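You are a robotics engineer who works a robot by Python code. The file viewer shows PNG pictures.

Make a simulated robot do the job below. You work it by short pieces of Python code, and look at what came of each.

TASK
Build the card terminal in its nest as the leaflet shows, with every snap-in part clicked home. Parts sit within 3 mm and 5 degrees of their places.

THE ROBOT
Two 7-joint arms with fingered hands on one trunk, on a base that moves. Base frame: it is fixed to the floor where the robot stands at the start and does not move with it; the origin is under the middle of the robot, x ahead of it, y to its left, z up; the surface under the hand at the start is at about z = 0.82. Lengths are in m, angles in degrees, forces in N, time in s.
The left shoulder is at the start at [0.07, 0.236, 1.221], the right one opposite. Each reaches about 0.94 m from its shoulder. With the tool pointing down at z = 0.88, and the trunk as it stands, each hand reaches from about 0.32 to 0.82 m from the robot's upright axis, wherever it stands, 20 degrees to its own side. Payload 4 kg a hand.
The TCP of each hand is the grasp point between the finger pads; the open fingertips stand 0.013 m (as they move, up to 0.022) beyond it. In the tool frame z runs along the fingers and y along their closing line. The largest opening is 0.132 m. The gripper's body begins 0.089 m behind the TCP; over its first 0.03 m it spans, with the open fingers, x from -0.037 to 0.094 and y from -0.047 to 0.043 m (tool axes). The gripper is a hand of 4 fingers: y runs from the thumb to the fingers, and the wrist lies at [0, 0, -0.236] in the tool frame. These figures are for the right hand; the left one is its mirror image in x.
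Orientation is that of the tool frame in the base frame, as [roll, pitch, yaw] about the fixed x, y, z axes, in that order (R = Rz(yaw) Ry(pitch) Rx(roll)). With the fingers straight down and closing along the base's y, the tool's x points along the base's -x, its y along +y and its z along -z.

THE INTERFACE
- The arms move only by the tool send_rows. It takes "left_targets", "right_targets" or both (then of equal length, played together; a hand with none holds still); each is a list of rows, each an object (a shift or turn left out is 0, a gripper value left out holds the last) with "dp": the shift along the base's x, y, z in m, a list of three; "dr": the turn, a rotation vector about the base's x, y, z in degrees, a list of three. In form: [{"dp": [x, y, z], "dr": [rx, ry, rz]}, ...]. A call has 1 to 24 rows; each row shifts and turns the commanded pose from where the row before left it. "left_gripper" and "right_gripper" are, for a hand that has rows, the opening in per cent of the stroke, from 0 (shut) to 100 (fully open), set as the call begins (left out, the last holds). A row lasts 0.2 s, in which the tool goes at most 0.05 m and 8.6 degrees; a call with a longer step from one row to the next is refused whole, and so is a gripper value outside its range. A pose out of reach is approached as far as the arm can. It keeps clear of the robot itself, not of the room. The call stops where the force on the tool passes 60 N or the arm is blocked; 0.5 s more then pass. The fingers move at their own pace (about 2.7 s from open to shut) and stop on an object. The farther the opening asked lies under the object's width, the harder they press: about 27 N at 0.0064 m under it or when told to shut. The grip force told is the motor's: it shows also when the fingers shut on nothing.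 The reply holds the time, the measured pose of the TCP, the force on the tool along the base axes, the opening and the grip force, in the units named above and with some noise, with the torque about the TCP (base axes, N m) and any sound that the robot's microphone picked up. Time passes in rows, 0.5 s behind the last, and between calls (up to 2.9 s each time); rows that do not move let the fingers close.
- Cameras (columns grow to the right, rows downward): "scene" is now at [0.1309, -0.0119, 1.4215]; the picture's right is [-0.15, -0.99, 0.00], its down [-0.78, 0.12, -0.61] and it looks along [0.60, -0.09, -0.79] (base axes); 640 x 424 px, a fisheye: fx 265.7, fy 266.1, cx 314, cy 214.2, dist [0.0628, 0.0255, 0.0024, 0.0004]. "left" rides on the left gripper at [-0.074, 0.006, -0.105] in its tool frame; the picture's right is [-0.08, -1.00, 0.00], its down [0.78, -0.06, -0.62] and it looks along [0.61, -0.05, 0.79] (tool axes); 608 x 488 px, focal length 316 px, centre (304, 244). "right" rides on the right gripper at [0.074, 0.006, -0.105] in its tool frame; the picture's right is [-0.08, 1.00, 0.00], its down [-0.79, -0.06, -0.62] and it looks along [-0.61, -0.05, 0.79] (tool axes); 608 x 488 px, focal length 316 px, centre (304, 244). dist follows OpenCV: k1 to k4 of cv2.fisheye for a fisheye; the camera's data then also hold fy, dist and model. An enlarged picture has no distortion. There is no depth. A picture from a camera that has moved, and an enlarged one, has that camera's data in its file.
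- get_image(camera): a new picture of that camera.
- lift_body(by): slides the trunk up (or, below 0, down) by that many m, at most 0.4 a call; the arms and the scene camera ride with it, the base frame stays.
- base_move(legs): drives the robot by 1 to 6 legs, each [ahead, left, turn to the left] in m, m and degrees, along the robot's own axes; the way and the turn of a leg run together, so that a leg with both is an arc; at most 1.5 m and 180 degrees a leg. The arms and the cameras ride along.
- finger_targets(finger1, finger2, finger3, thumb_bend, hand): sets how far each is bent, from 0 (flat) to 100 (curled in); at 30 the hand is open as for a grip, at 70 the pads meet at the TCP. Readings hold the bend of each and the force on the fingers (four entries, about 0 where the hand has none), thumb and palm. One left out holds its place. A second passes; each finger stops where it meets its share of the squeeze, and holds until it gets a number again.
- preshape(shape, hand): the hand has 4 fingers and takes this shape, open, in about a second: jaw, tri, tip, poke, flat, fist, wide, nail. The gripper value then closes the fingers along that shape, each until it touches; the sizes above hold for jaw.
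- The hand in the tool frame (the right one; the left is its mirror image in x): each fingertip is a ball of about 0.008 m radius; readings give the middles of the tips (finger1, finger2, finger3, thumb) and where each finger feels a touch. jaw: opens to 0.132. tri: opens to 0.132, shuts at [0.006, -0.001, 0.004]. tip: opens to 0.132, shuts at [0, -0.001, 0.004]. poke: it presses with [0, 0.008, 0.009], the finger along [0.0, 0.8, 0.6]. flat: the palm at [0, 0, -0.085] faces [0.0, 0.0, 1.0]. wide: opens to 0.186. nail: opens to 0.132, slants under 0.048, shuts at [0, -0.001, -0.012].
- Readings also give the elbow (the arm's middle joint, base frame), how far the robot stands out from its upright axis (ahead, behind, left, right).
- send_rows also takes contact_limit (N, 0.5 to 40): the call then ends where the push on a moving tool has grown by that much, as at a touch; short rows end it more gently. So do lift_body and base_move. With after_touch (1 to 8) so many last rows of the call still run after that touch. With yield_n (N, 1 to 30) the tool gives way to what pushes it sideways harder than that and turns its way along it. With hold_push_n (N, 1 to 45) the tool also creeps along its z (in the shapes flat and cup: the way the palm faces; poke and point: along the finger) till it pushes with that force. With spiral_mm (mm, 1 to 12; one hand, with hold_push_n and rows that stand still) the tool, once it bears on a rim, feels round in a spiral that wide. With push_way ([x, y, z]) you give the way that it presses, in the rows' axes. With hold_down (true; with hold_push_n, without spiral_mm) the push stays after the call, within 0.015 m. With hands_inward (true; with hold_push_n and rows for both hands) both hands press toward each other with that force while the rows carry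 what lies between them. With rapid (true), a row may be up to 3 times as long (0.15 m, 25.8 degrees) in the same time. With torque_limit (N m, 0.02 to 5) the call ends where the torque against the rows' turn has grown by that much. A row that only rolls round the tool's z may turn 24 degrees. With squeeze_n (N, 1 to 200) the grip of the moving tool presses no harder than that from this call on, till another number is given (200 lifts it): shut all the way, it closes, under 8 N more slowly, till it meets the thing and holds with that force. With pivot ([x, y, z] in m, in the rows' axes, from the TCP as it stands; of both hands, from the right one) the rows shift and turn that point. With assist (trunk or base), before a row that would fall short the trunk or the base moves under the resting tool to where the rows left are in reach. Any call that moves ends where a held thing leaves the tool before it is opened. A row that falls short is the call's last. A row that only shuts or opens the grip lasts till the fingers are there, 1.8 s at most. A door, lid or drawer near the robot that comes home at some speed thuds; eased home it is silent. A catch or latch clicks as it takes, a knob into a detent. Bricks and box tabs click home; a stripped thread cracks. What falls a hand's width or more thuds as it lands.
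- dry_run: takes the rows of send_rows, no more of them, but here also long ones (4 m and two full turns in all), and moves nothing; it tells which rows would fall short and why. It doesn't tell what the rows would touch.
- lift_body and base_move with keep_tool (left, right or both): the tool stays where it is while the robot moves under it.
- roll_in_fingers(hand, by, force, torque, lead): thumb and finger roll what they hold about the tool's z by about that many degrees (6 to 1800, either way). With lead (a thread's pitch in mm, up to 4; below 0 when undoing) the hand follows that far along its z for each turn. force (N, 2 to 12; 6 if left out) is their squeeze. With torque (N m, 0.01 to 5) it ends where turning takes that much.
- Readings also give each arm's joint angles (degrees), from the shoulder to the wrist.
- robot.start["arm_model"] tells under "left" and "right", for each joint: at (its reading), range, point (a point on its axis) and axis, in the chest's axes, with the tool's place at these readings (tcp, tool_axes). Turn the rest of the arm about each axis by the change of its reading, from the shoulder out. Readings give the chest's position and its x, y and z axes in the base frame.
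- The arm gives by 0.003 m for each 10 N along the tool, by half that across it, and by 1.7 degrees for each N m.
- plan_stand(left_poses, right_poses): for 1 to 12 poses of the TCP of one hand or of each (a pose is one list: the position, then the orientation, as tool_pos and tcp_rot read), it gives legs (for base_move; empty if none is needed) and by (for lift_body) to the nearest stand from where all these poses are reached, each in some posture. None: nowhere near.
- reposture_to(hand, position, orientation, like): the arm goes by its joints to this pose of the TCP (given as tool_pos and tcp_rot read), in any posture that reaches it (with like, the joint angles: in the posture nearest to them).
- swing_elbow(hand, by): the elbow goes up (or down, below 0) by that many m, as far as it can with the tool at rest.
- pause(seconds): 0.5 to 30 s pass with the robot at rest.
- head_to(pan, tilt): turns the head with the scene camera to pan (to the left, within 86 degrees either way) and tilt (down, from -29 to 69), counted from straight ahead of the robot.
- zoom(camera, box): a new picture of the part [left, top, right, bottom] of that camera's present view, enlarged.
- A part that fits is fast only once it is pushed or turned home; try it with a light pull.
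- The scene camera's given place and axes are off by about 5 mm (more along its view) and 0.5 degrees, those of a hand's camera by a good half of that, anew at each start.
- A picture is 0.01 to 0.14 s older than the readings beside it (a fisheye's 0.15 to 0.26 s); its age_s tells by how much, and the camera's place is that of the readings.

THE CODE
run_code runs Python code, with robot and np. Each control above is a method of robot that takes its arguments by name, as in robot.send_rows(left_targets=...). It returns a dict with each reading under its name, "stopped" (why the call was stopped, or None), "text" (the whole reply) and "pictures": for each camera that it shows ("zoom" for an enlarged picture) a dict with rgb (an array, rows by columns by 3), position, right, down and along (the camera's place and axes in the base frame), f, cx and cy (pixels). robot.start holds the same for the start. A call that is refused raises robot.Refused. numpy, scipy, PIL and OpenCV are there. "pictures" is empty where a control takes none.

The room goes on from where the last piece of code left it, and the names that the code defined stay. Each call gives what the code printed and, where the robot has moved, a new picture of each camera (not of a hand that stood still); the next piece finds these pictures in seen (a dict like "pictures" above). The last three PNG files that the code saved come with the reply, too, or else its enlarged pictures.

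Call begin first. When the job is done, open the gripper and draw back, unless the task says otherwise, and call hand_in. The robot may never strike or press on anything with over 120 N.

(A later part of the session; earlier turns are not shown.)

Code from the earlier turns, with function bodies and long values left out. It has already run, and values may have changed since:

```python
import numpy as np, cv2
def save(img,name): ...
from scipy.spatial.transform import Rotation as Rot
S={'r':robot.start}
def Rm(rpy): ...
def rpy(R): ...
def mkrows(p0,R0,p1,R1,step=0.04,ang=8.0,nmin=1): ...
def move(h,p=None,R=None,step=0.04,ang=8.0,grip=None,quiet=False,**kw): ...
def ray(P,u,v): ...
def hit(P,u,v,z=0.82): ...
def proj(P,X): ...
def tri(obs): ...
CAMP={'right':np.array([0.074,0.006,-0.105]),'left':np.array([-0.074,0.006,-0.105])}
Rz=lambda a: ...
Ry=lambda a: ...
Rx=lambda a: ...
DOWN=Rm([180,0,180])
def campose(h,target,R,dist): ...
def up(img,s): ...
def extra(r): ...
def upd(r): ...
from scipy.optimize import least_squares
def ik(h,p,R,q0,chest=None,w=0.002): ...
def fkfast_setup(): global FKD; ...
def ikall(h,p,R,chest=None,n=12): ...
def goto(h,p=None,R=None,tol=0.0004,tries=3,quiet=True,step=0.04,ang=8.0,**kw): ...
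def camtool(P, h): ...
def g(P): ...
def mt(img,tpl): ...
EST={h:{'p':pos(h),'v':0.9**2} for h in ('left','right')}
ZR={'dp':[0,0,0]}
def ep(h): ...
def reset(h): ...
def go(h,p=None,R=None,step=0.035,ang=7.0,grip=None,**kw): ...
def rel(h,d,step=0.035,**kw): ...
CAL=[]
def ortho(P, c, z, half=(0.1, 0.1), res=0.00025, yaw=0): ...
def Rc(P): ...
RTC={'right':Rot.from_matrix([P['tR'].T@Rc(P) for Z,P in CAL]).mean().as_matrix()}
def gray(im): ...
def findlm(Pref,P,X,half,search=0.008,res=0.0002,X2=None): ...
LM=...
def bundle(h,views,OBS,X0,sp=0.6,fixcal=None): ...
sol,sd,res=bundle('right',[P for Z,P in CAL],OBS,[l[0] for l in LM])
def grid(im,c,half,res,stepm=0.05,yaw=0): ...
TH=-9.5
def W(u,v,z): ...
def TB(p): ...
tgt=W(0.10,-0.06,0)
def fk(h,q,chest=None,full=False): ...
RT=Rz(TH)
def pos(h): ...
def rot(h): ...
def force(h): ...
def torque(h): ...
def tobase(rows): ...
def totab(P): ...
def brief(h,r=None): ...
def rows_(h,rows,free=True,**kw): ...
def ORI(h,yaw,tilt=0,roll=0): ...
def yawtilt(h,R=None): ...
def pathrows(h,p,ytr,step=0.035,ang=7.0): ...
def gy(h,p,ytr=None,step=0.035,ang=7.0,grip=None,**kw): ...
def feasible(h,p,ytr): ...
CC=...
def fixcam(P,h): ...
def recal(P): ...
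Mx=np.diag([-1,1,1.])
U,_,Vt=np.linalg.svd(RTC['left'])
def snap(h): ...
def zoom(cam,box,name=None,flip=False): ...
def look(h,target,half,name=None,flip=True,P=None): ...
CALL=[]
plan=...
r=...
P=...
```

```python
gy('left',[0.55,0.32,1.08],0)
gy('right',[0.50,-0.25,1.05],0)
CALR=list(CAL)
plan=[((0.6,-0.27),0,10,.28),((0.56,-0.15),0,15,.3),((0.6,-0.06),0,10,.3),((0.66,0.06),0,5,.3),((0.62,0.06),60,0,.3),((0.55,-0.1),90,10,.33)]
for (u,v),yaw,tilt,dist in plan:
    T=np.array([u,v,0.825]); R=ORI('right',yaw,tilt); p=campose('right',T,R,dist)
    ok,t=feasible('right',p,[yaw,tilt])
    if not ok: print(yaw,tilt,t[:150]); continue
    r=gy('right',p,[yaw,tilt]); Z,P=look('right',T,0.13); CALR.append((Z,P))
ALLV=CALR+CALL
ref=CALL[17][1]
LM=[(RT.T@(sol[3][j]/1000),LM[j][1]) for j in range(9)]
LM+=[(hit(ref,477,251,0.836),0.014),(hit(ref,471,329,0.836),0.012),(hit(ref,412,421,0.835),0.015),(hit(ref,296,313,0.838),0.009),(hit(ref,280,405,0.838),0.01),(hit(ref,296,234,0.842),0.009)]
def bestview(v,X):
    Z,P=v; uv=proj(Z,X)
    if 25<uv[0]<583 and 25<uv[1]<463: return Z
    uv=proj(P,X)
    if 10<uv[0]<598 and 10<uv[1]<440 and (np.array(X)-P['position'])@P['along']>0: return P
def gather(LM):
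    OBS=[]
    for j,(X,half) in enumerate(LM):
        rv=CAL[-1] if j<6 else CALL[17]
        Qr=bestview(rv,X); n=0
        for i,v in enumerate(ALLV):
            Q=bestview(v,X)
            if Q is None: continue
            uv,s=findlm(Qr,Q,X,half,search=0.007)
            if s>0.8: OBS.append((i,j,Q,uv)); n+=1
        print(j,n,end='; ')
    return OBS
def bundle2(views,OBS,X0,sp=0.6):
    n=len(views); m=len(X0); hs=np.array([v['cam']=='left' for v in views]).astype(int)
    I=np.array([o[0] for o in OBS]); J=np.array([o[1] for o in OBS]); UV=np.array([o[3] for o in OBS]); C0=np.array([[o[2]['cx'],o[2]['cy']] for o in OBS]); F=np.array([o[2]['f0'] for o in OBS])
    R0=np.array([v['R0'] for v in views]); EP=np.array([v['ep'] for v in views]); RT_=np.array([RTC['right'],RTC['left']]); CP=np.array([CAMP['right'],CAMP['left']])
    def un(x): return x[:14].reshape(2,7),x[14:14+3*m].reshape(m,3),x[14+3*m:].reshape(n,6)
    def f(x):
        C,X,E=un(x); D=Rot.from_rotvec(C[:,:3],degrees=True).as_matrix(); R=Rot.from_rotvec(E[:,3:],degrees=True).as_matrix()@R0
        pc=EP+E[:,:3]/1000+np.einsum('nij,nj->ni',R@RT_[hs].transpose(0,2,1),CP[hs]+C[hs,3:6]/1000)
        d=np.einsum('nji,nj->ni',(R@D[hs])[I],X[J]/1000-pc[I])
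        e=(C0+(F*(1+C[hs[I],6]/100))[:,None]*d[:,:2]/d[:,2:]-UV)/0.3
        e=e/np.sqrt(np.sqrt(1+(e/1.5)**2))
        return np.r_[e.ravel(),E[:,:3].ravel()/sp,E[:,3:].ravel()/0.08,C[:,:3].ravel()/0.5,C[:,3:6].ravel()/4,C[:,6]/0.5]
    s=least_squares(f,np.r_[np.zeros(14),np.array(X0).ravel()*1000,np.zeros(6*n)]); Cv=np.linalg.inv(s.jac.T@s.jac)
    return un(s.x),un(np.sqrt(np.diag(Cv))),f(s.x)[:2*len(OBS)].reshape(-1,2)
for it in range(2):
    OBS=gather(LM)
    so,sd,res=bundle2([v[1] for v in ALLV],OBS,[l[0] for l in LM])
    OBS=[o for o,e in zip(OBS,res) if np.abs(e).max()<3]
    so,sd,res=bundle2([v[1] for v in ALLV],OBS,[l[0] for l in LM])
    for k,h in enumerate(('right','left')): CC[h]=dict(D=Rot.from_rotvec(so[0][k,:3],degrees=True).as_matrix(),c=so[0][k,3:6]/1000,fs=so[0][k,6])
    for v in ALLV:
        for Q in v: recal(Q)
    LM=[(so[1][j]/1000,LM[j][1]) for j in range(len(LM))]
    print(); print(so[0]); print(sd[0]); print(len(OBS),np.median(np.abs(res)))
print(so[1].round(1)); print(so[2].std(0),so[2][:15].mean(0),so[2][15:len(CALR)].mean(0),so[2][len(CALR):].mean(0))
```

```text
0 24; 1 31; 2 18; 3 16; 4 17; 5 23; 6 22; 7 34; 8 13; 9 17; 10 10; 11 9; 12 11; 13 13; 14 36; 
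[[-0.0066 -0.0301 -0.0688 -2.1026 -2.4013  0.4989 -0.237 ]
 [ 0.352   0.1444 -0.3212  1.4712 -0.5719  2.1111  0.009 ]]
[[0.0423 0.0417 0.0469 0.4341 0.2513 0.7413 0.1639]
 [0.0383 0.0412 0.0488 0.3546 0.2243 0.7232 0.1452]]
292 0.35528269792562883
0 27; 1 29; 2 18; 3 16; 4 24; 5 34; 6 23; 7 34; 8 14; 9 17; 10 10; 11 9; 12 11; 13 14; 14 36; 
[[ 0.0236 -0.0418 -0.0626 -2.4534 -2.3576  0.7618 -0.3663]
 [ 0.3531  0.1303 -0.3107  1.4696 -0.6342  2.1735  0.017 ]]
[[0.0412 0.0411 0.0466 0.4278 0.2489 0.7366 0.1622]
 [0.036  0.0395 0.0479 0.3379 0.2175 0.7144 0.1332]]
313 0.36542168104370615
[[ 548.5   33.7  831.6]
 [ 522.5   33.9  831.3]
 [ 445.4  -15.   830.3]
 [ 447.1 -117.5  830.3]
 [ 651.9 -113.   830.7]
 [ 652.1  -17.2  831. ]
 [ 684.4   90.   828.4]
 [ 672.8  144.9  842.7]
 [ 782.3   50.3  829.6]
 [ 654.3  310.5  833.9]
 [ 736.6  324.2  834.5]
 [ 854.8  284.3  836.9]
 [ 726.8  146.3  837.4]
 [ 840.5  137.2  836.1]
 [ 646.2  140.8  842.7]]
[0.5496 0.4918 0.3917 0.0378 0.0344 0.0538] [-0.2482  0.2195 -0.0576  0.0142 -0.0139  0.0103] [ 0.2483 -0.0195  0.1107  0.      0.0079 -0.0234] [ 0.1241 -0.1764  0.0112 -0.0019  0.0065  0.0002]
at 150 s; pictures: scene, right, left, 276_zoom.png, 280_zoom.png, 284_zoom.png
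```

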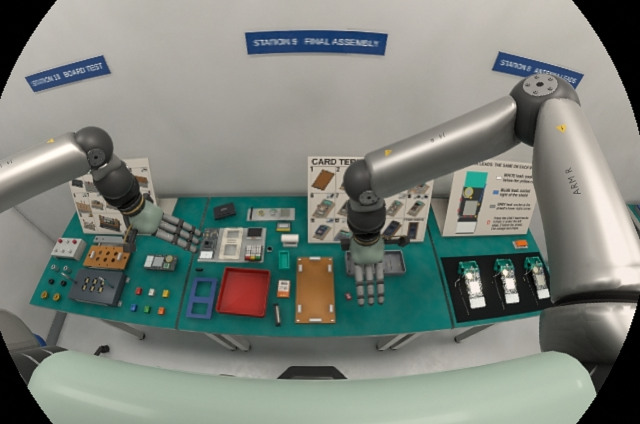

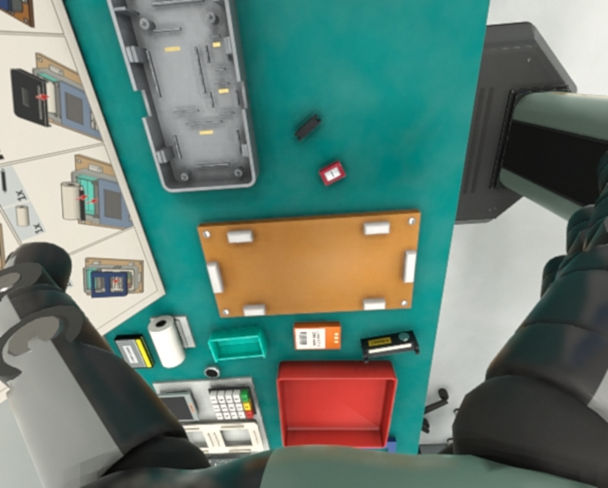

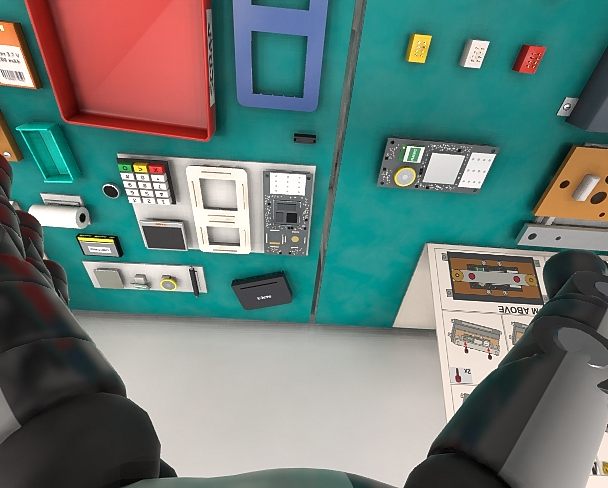

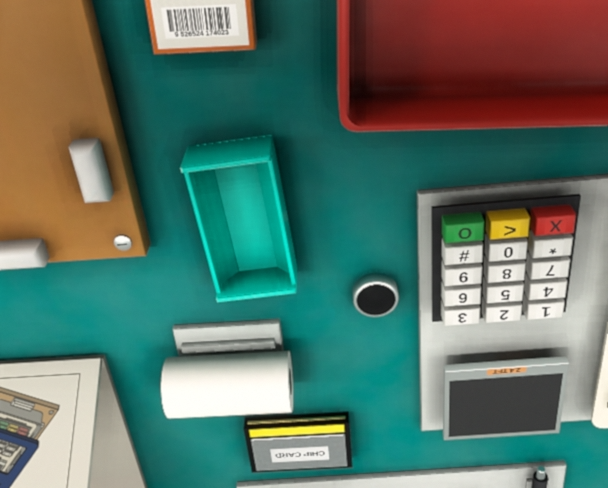

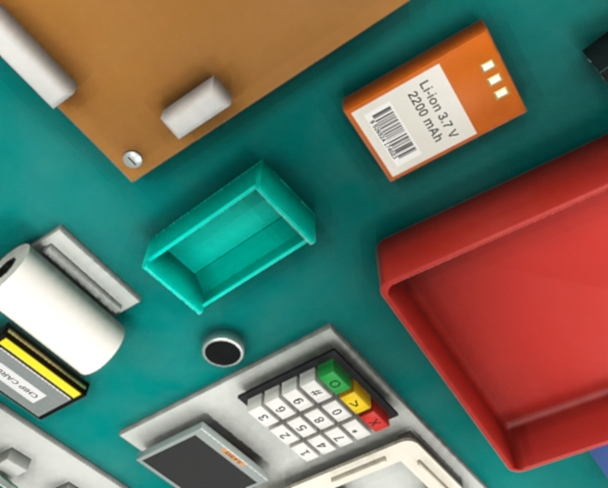

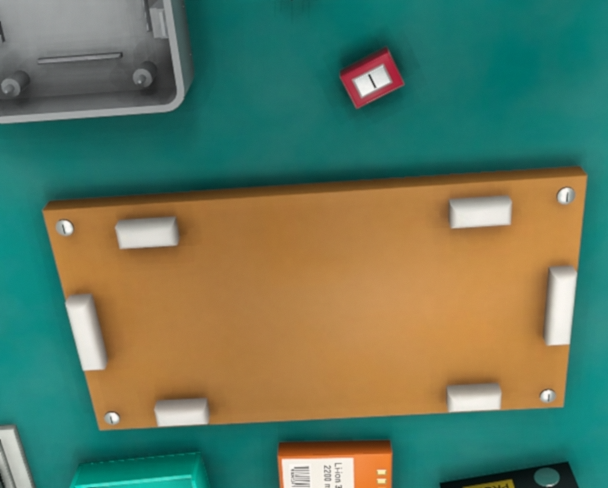

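```python
gy('right',[0.52,-0.15,1.0],90)
T=np.array([0.52,-0.15,1.04]); ytr=[-90,-42]; p=campose('left',T,ORI('left',*ytr),0.40); print(p,feasible('left',p,ytr))
gy('left',[0.53,0.25,1.1],-90); gy('left',p,ytr); brief('left')
def orthop(P,c,ex,ey,half,res):
    # plane picture: ex to the right, ey downward
    nx,ny=int(2*half[0]/res),int(2*half[1]/res)
    a,b=np.meshgrid((np.arange(nx)-nx/2)*res,(np.arange(ny)-ny/2)*res)
    X=np.array(c)+a[...,None]*np.array(ex)+b[...,None]*np.array(ey)
    uv=proj(P,X).astype(np.float32)
    return cv2.remap(np.ascontiguousarray(P['rgb']),uv[...,0],uv[...,1],cv2.INTER_CUBIC)
def tips(h): return np.array(S['r'][h+'_fingertips'])
def handpic(label):
    R=rot('right'); c=ep('right')+R@np.array([0,0.01,-0.035]); Z,P=look('left',c,0.11)
    im=orthop(Z,c,R[:,1],R[:,2],(0.1,0.06),0.0004).copy()
    for k in range(-9,12):
        x=int(250+(k*0.01-0.01)/0.0004); cv2.line(im,(x,0),(x,299),(255,255,0) if k else (255,0,0),1) if k%2==0 else None
    for k in range(-8,3):
        y=int(150+(k*0.01+0.035)/0.0004); cv2.line(im,(0,y),(499,y),(255,255,0) if k else (255,0,0),1) if k%2==0 else None
    cv2.putText(im,label,(5,290),0,0.6,(255,255,255),2); print(label,S['r']['right_grip_width'],(tips('right')*1000).round(1).tolist(),S['r']['right_bend'])
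    return im
def grip(h,mm=None,pct=None,n=1,**kw):
    pct=pct if pct is not None else mm/132*100
    return rows_(h,[ZR]*n,**{h+'_gripper':float(pct)},**kw)
ims=[]
for sh in ('tip','nail','jaw'):
    upd(robot.preshape(shape=sh,hand='right'))
    for mm in (60,35,15):
        grip('right',mm,n=8); ims.append(handpic('%s %d'%(sh,mm)))
upd(robot.preshape(shape='poke',hand='right')); ims.append(handpic('poke'))
save(np.vstack([np.hstack(ims[i:i+2]) for i in (0,2,4)]),'a.png'); save(np.vstack([np.hstack(ims[i:i+2]) for i in (6,8)]),'b.png')
```

```text
[0.506  0.1178 1.0831] (True, 'every row is in reach')
left t 157.0 p [ 506.1  119.7 1086. ] ep [ 506.   118.6 1084.3] yt [-90.1 -42.1   0.2] F [0.  0.3 0.7] T [-0.    0.03  0.04] w 0.1852 gf 0.0 stop None
tip 60 0.0605 [[23.3, 102.3, -12.2], [-0.2, 38.2, 4.7], [-23.1, 102.7, -12.4], [0.0, -40.2, 2.9]] [1.0, 52.0, 1.0, 52.0]
tip 35 0.0346 [[22.9, 100.7, -10.9], [0.1, 24.9, 5.0], [-23.3, 100.9, -10.7], [-0.6, -27.3, 4.0]] [2.0, 60.0, 2.0, 59.0]
tip 15 0.014 [[22.9, 100.7, -10.9], [0.3, 15.2, 5.0], [-23.3, 100.9, -10.7], [-0.7, -17.4, 3.4]] [2.0, 66.0, 2.0, 66.0]
nail 60 0.0602 [[23.2, 101.0, -10.0], [0.4, 38.1, -2.7], [-22.9, 101.3, -9.8], [-0.3, -38.1, -4.1]] [2.0, 53.0, 2.0, 42.0]
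nail 35 0.0336 [[22.9, 98.2, -8.0], [-0.6, 24.4, -11.2], [-22.6, 97.2, -8.3], [0.5, -26.7, -11.9]] [4.0, 64.0, 4.0, 47.0]
nail 15 0.0138 [[23.8, 101.8, -11.0], [0.6, 14.6, -10.7], [-23.0, 101.4, -10.7], [-1.5, -17.6, -12.1]] [1.0, 71.0, 1.0, 55.0]
jaw 60 0.0594 [[23.7, 38.0, 4.2], [-0.3, 38.3, 4.8], [-23.1, 38.5, 5.6], [0.0, -39.3, 3.1]] [52.0, 52.0, 52.0, 52.0]
jaw 35 0.035 [[22.9, 24.9, 5.4], [0.3, 25.4, 5.0], [-22.9, 24.8, 5.1], [-0.2, -27.0, 2.7]] [59.0, 59.0, 59.0, 59.0]
jaw 15 0.014 [[22.9, 15.0, 4.8], [0.2, 14.7, 5.4], [-23.0, 14.9, 4.9], [-0.3, -17.5, 4.6]] [66.0, 66.0, 66.0, 66.0]
poke 0.0003 [[23.1, 9.3, -33.3], [0.3, 10.8, -29.5], [-22.0, 10.2, -33.5], [-0.7, 5.3, 2.9]] [81.0, 79.0, 81.0, 34.0]
at 187 s; pictures: scene, right, left, a.png, b.png
```

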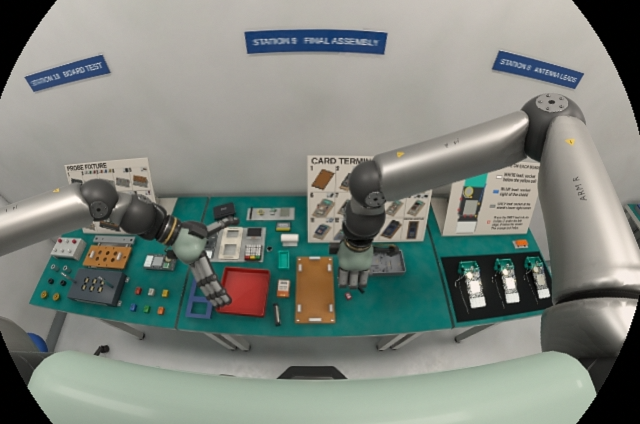

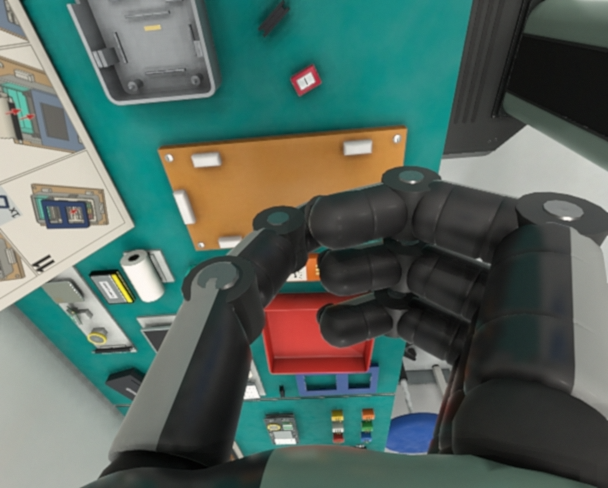

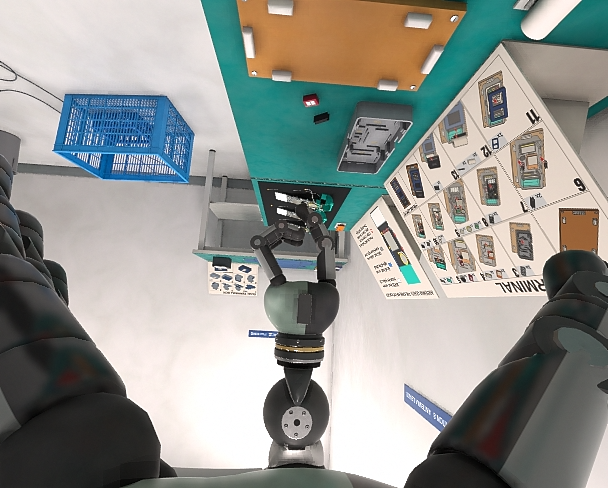

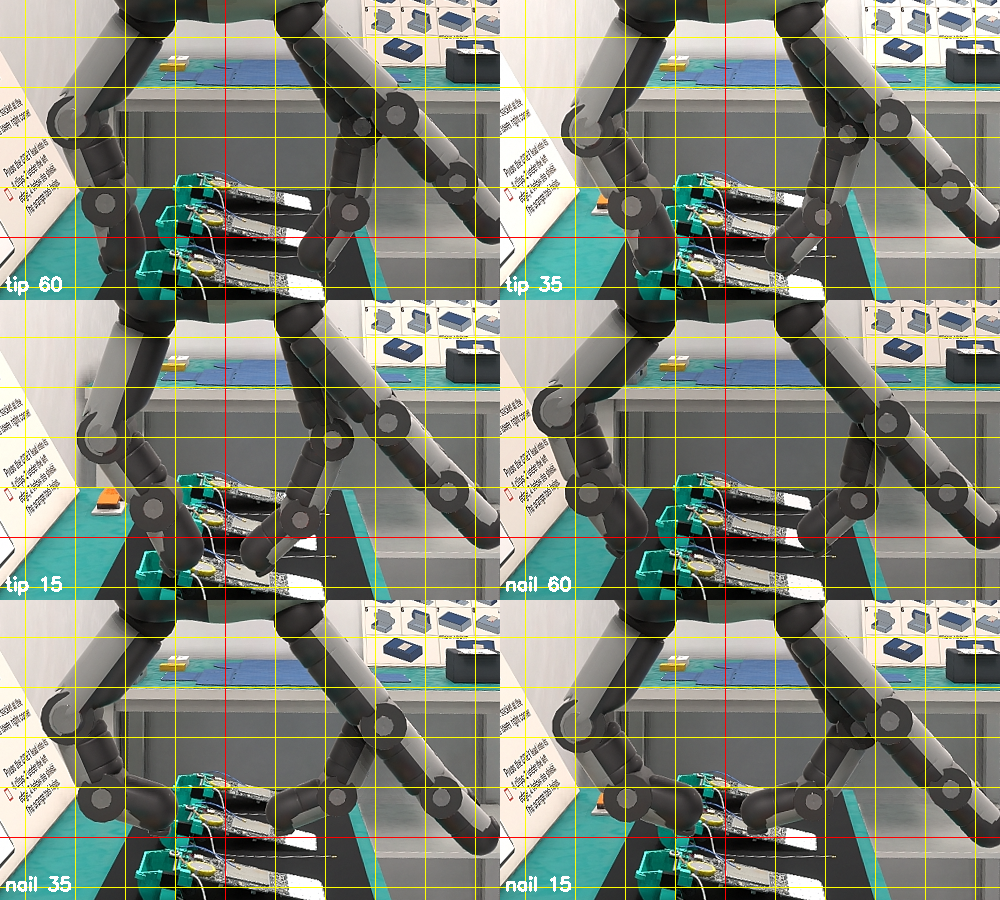

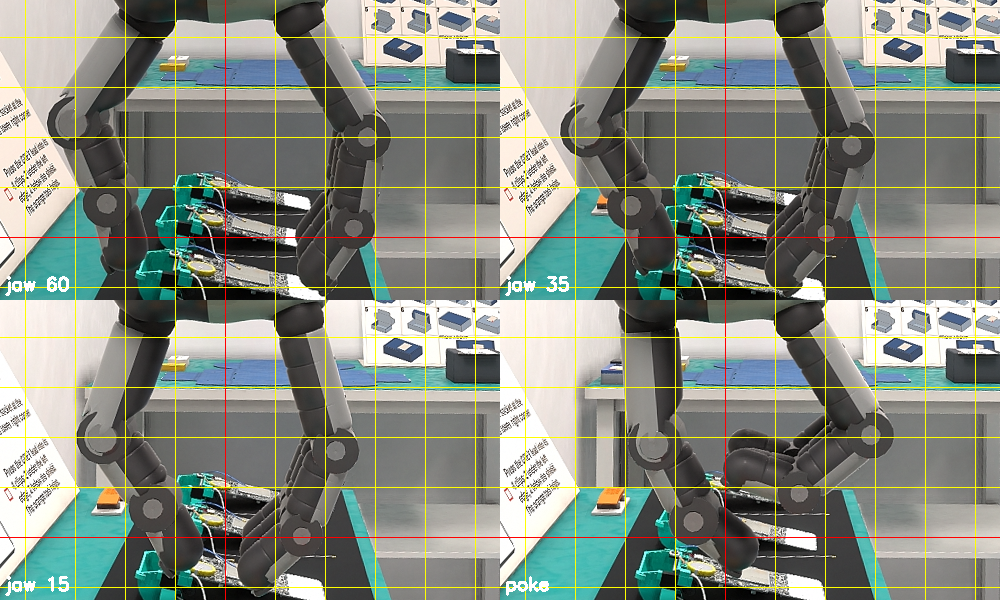

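```python
gy('left',[0.52,0.28,1.12],[-90,0]); gy('left',[0.55,0.32,1.08],0)
upd(robot.preshape(shape='wide',hand='right'))
def og(P,c,z,half=(0.05,0.05),res=0.0002,g=0.01,yaw=0,alpha=0.35,gain=None):
    im=ortho(P,c,z,half,res,yaw).copy()
    if gain: im=(255*(im/255.)**gain).astype(np.uint8)
    H,W=im.shape[:2]; ov=im.copy(); txt=[]
    c0=(0,0) if yaw else c
    for x in np.arange(np.ceil((c0[0]-half[0])/g),np.floor((c0[0]+half[0])/g)+1)*g:
        v=int(round(H/2-(x-c0[0])/res)); cv2.line(ov,(0,v),(W,v),(255,255,0),1); txt.append(('%d'%round(x*1000),(2,v-2)))
    for y in np.arange(np.ceil((c0[1]-half[1])/g),np.floor((c0[1]+half[1])/g)+1)*g:
        u=int(round(W/2-(y-c0[1])/res)); cv2.line(ov,(u,0),(u,H),(255,255,0),1); txt.append(('%d'%round(y*1000),(u+2,12)))
    im=cv2.addWeighted(ov,alpha,im,1-alpha,0)
    for t,p in txt: cv2.putText(im,t,p,0,0.38,(255,0,255),1,cv2.LINE_AA)
    return im
def view(h,T,yaw,tilt,dist,half):
    R=ORI(h,yaw,tilt); p=campose(h,T,R,dist); gy(h,p,[yaw,tilt]); return look(h,T,half)
NV=[view('right',[0.55,-0.066,0.83],90,25,0.29,0.13)]
NV.append(view('right',[0.55,-0.066,0.83],0,25,0.30,0.15))
SV=[view('right',[0.645,-0.27,0.835],0,25,0.28,0.12)]
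SV.append(view('right',[0.645,-0.27,0.835],0,0,0.27,0.12))
SV.append(view('right',[0.635,-0.27,0.835],-50,20,0.3,0.13))
save(np.hstack([og(v[0],[0.55,-0.066],0.8285,(0.125,0.065),0.00025) for v in NV]),'a.png')
save(np.vstack([og(v[0],[0.645,-0.27],0.85,(0.055,0.115),0.00025) for v in SV]),'b.png')
```

```text
at 205 s; pictures: scene, right, left, a.png, b.png
```

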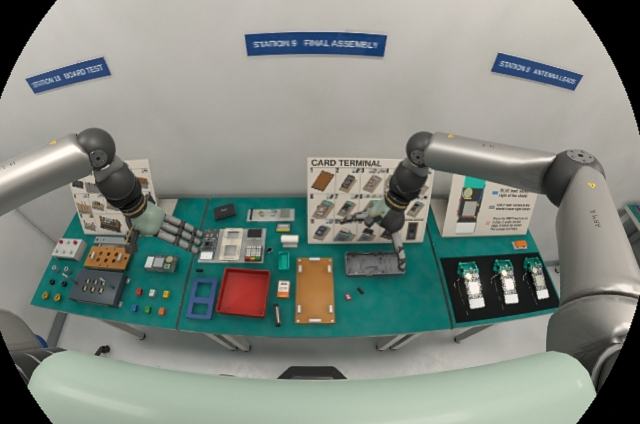

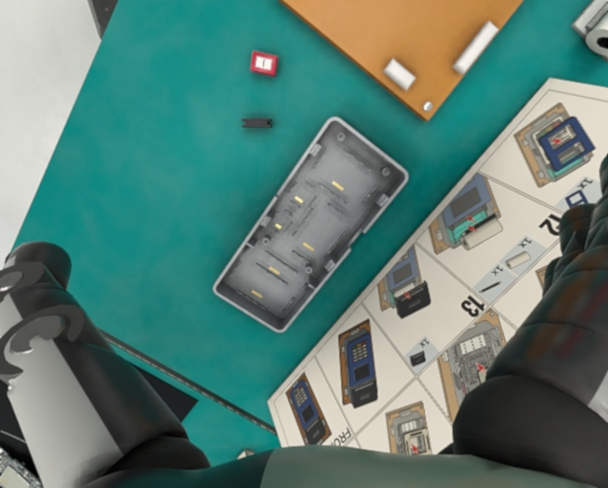

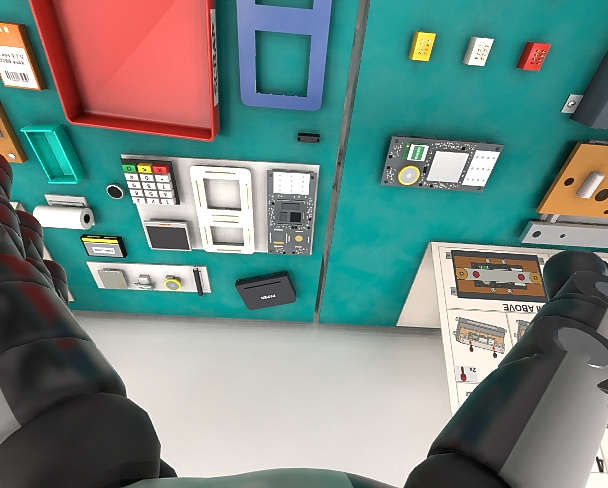

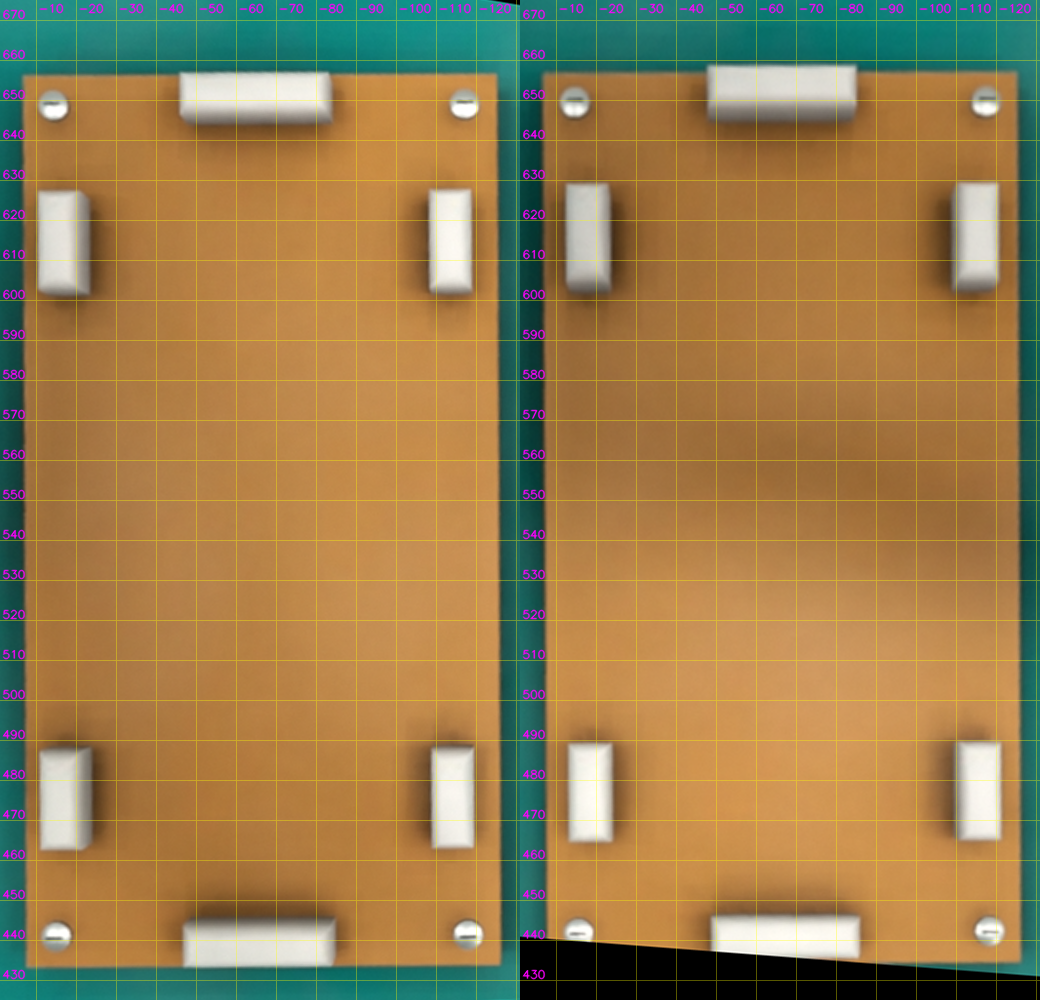

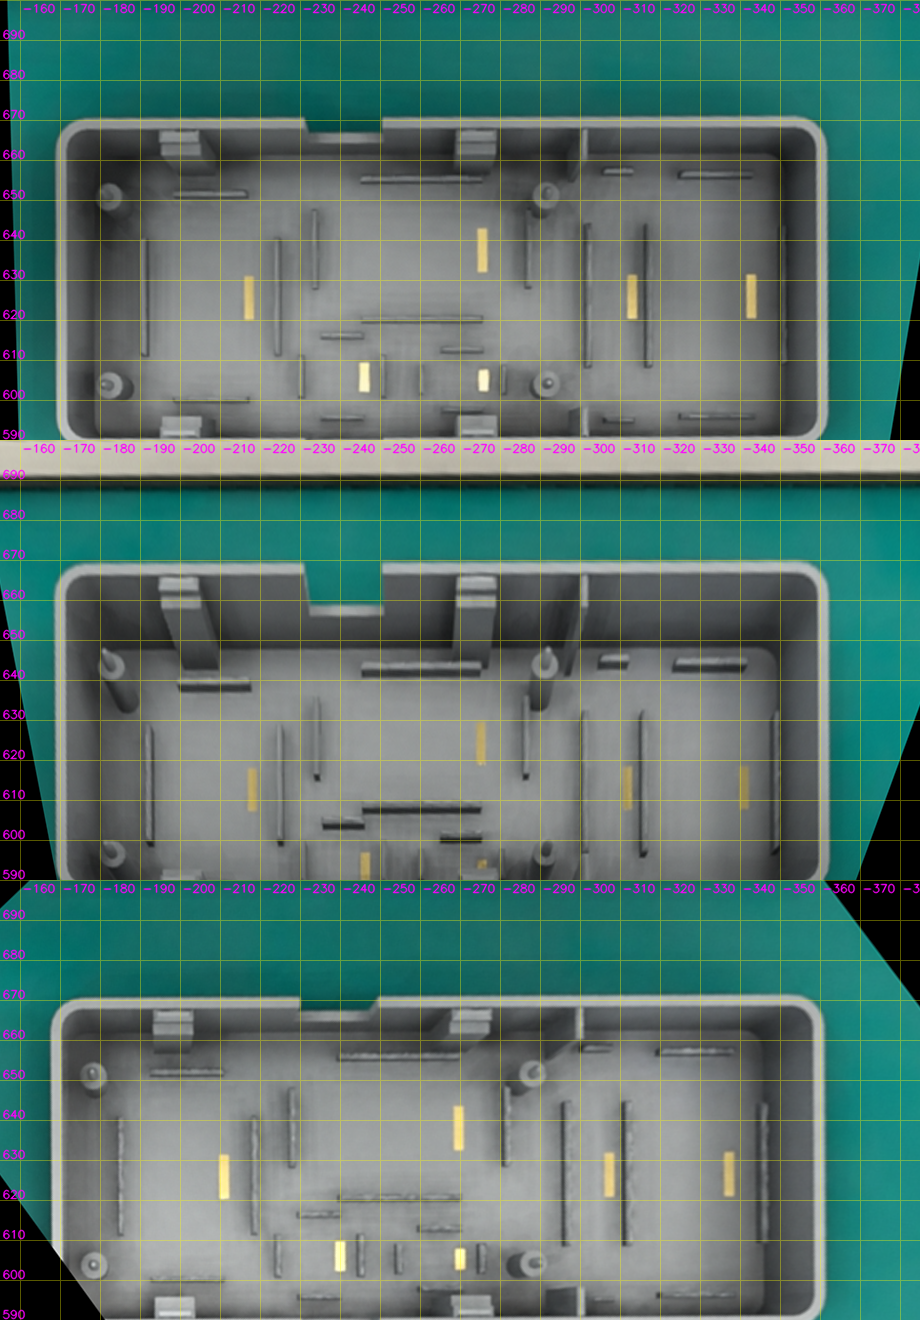

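```python
gy('right',[0.60,-0.265,0.97],-60)
upd(robot.preshape(shape='jaw',hand='right'))
r=gy('right',[0.629,-0.268,0.90],-89.8,grip=100/132*100); brief('right'); print(r['right_joint angles'])
Z=zoom('right',[120,60,480,350],'b.png',True)
P=snap('right')
save(np.vstack([og(Z,[0.63,-0.27],0.848,(0.055,0.115),0.00025),og(SV[0][0],[0.63,-0.27],0.848,(0.055,0.115),0.00025)]),'a.png')
```

```text
right t 208.8 p [ 629.7 -268.   899.3] ep [ 629.2 -268.   899.8] yt [-90.    0.   -0.2] F [-0.1 -0.9  1. ] T [ 0.03 -0.02 -0.01] w 0.0989 gf 0.0 stop None
[78.2, 33.3, -111.1, 84.9, -61.6, -7.5, 141.8]
at 209 s; pictures: scene, right, b.png, a.png
```

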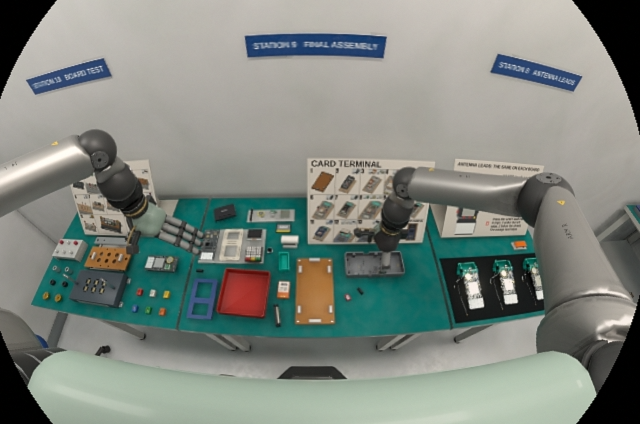

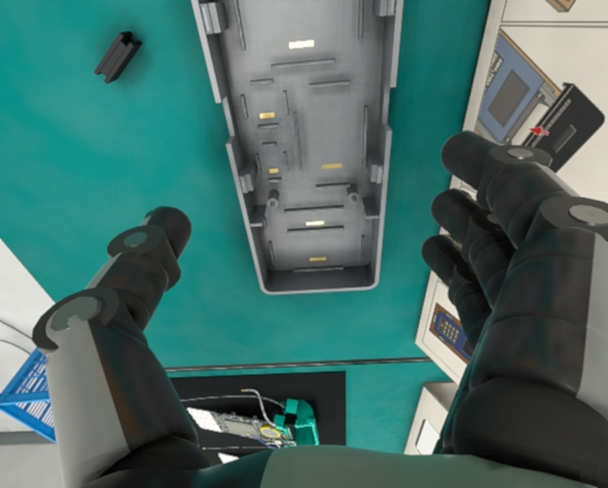

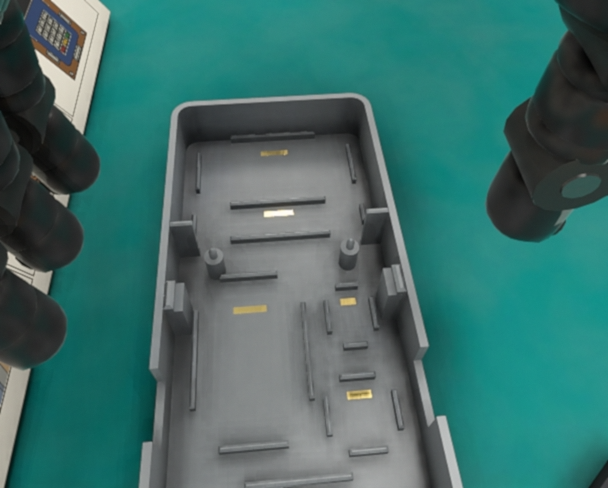

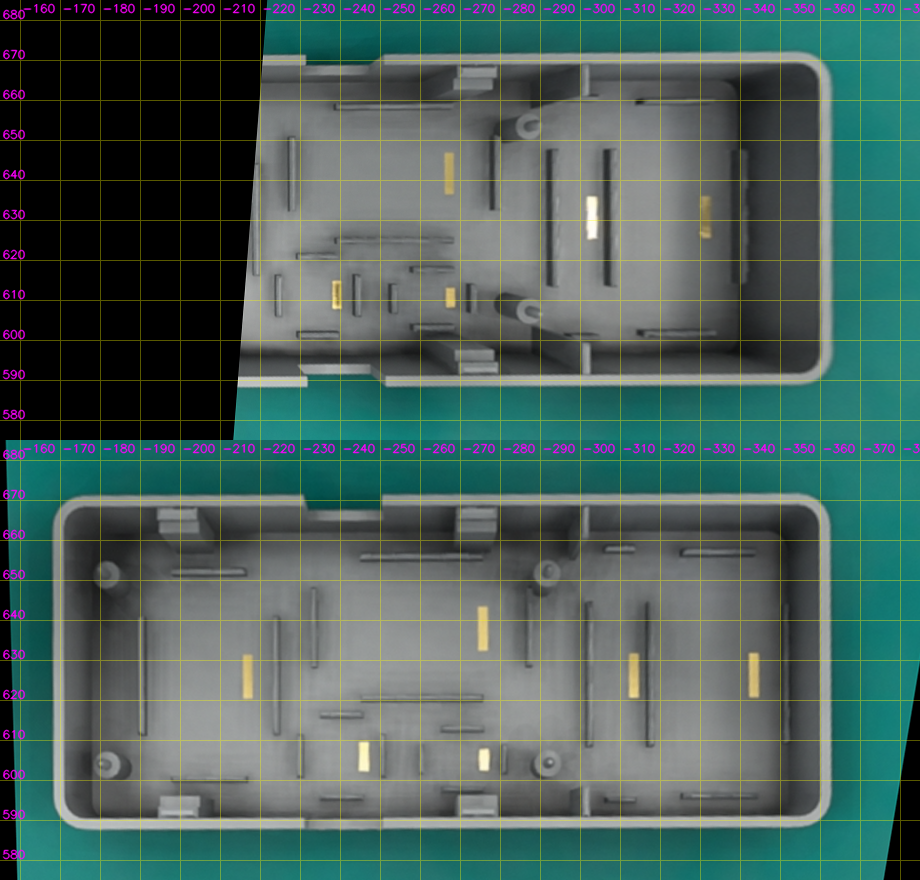

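```python
r=gy('right',[0.630,-0.271,0.862],-89.8,step=0.02)
r=rel('right',[0,0,-0.021],step=0.005,contact_limit=5); brief('right')
r=grip('right',70,n=6,squeeze_n=15); brief('right'); print(r['right_finger forces'],tips('right')*1000)
G0=snap('right'); EP0=ep('right')
r=rel('right',[0,0,0.03],step=0.008); brief('right')
G1=snap('right')
save(np.hstack([G0['rgb'],G1['rgb']])[::-1,::-1],'a.png')
```

```text
right t 211.7 p [ 629.  -270.7  840.8] ep [ 630.3 -270.8  841.3] yt [-89.6   0.    0.2] F [-0.2 -0.  -0.4] T [-0.    0.02 -0.02] w 0.0989 gf 0.1 stop None
right t 213.4 p [ 630.2 -269.6  842. ] ep [ 630.3 -270.8  841.3] yt [-89.6   0.    0.2] F [0.8 0.  0.2] T [-0.01 -0.01  0.  ] w 0.0757 gf 15.0 stop None
[4.3, 4.9, 5.3, 0.0, 14.7, 0.0] [[ 22.9  44.9   5.2]
 [ -0.7  45.5   4.8]
 [-23.5  45.6   5.4]
 [  0.3 -51.3   3.1]]
right t 214.7 p [ 629.4 -270.4  872.1] ep [ 630.1 -270.8  871.5] yt [-89.6   0.    0.2] F [-0.1 -0.  -0.7] T [ 0.01 -0.02  0.  ] w 0.0757 gf 14.9 stop None
at 215 s; pictures: scene, right, a.png
```

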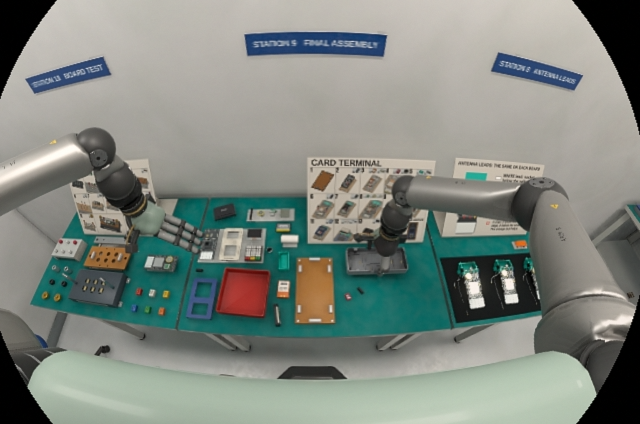

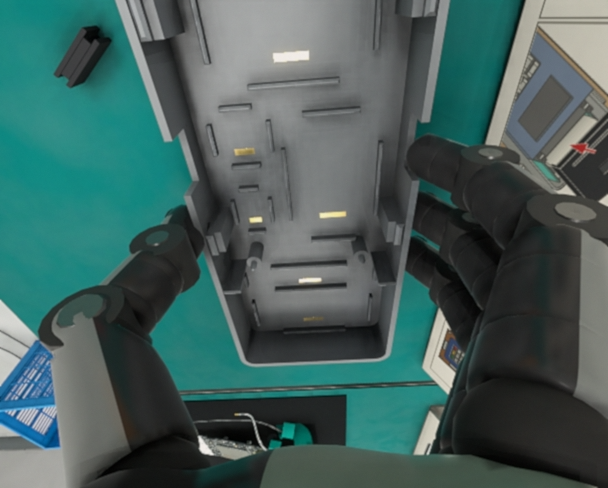

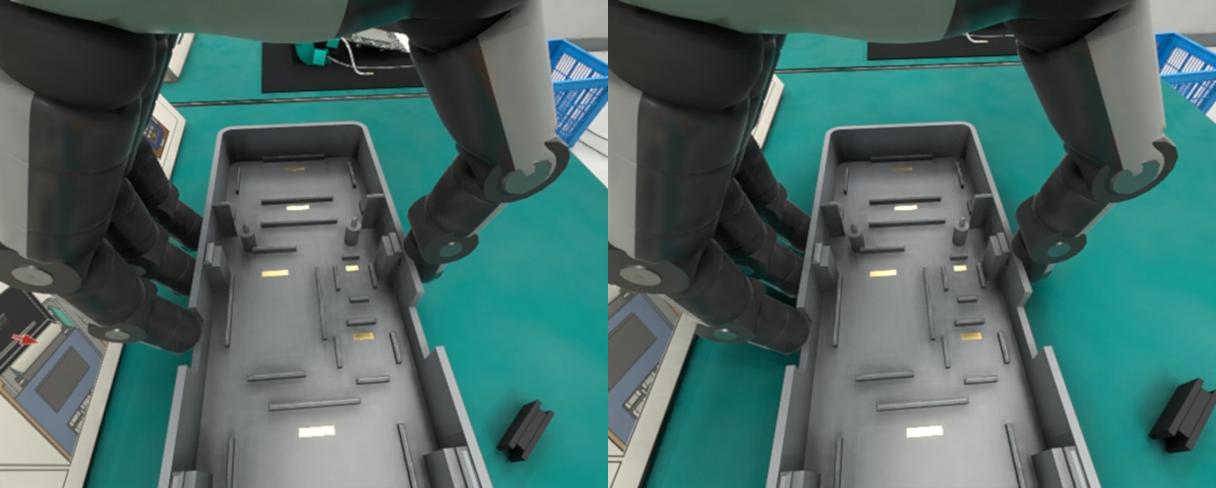

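```python
r=gy('right',[0.58,-0.25,0.885],-85,step=0.02)
r=gy('right',[0.550,-0.066,0.88],0,step=0.02,ang=6); brief('right')
r=gy('right',[0.550,-0.066,0.866],0); brief('right')
P=snap('right'); dz=ep('right')[2]-EP0[2]
save(np.hstack([og(G0,[0.63,-0.29],0.848,(0.055,0.08),0.00025)]),'a.png')
save(np.hstack([og(P,[0.57,-0.066],0.848+dz,(0.09,0.06),0.00025),og(P,[0.57,-0.066],0.8285,(0.09,0.06),0.00025)]),'b.png')
```

```text
right t 219.5 p [550.1 -66.4 880.3] ep [550.  -66.2 880.1] yt [0.4 0.1 0.1] F [-0.9  0.  -1.1] T [-0.01  0.02 -0.02] w 0.0758 gf 14.8 stop None
right t 220.2 p [549.6 -66.5 868. ] ep [549.9 -66.2 866.6] yt [-0.2 -0.2 -0. ] F [-0.5  0.4 -1. ] T [ 0.01 -0.02  0.  ] w 0.0758 gf 14.3 stop None
at 220 s; pictures: scene, right, a.png, b.png
```

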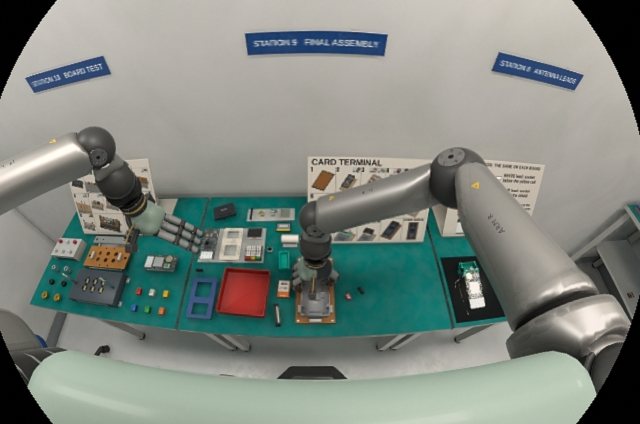

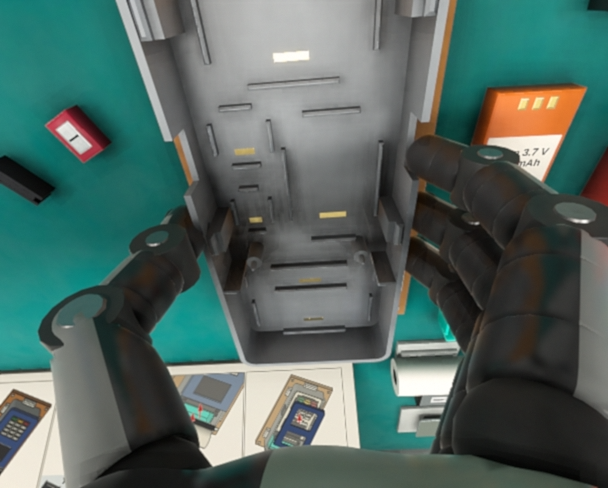

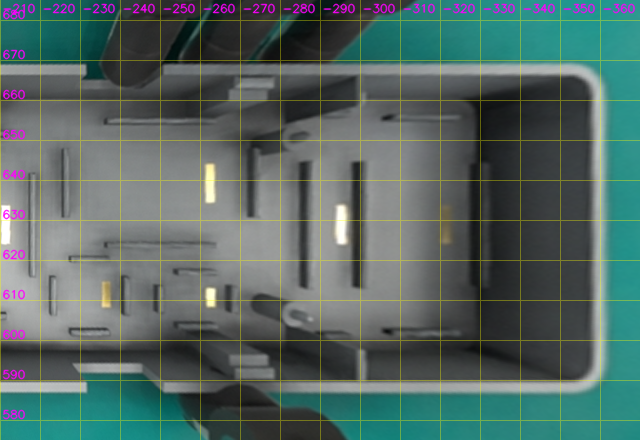

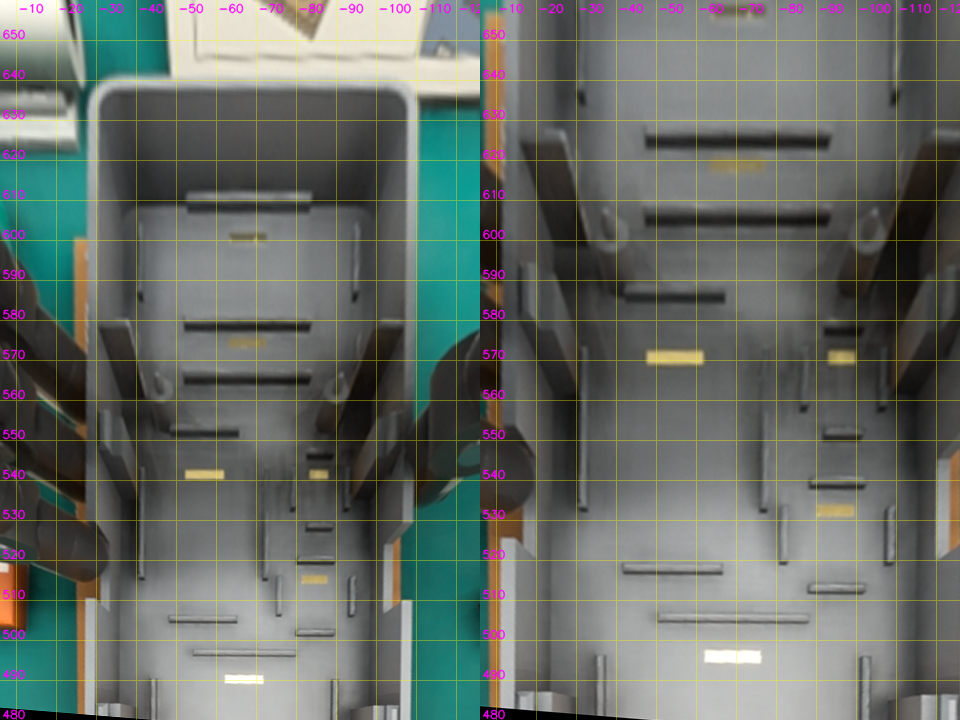

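```python
r=gy('right',[0.5502,-0.0641,0.860],0.35); brief('right')
r=rel('right',[0,0,-0.016],step=0.002,contact_limit=4); brief('right')
r=upd(robot.pause(seconds=1)); brief('right')
Z=zoom('scene',[280,245,350,330],'a.png')
```

```text
right t 220.9 p [548.9 -64.4 860.1] ep [549.9 -64.2 860. ] yt [ 0.2  0.4 -0.1] F [ 0.1  0.7 -1.1] T [0.03 0.02 0.04] w 0.0758 gf 15.1 stop None
   >> stopped in row 4 (right hand): the force on the tool changed by as much as was asked; the commanded pose now lies on the row's line, as far along as the tool got
right t 222.2 p [549.8 -64.4 856. ] ep [549.8 -64.4 856. ] yt [ 0.3  0.3 -0.1] F [-1.5 -0.9  0.3] T [ 0.02  0.01 -0.01] w 0.0755 gf 14.9 stop stopped in row 4 (right hand): the force on the tool changed by as much as was asked; the commanded pose now lies on the row's line, as far along as the tool got
right t 223.2 p [549.8 -64.4 856. ] ep [549.8 -64.4 856. ] yt [0.4 0.4 0.1] F [-0.4  0.3  0.4] T [-0.    0.02 -0.03] w 0.0755 gf 15.1 stop None
at 223 s; pictures: scene, right, a.png
```

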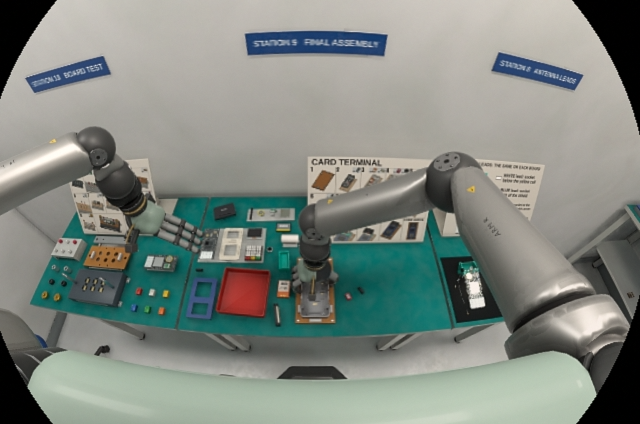

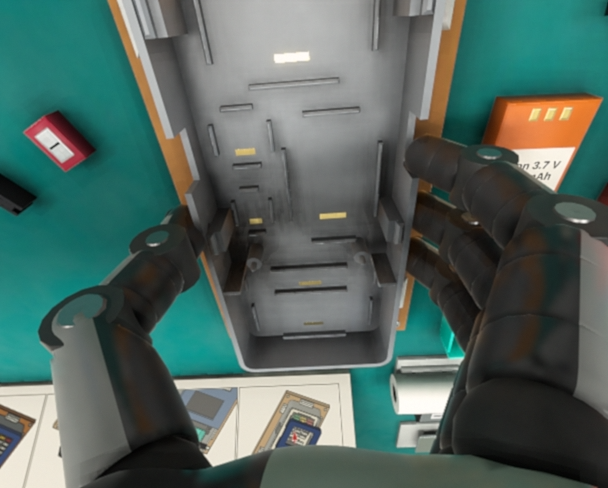

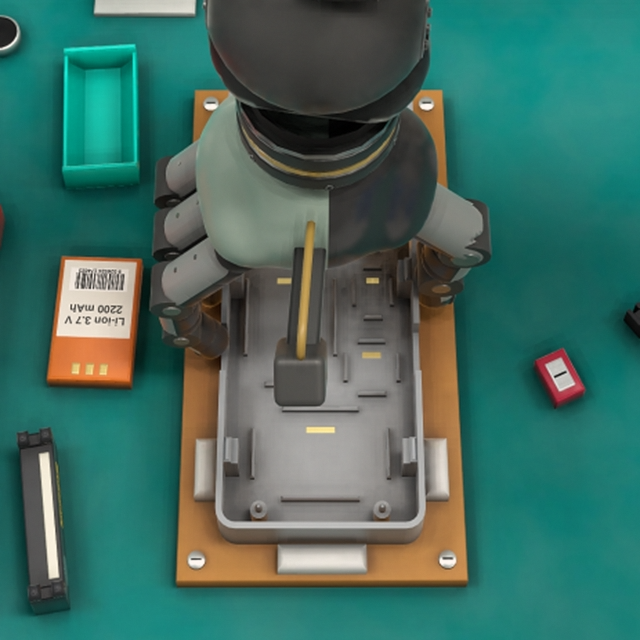

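```python
r=rel('right',[-0.002,0,0.001]); 
r=rel('right',[0,0,-0.012],step=0.002,contact_limit=4); brief('right')
r=upd(robot.pause(seconds=1)); brief('right')
Z=zoom('scene',[280,245,350,330],'a.png')
```

```text
>> stopped in row 4 (right hand): the force on the tool changed by as much as was asked; the commanded pose now lies on the row's line, as far along as the tool got
right t 225.2 p [549.2 -63.2 852.5] ep [549.2 -63.2 852.5] yt [ 0.3  0.5 -0. ] F [ 0.7 -0.6  0.6] T [0.03 0.11 0.06] w 0.0755 gf 14.5 stop stopped in row 4 (right hand): the force on the tool changed by as much as was asked; the commanded pose now lies on the row's line, as far along as the tool got
right t 226.2 p [548.1 -63.3 851.9] ep [549.2 -63.2 852.5] yt [0.4 0.2 0.1] F [2.6 0.1 0.7] T [0.08 0.11 0.02] w 0.0755 gf 14.7 stop None
at 226 s; pictures: scene, a.png
```

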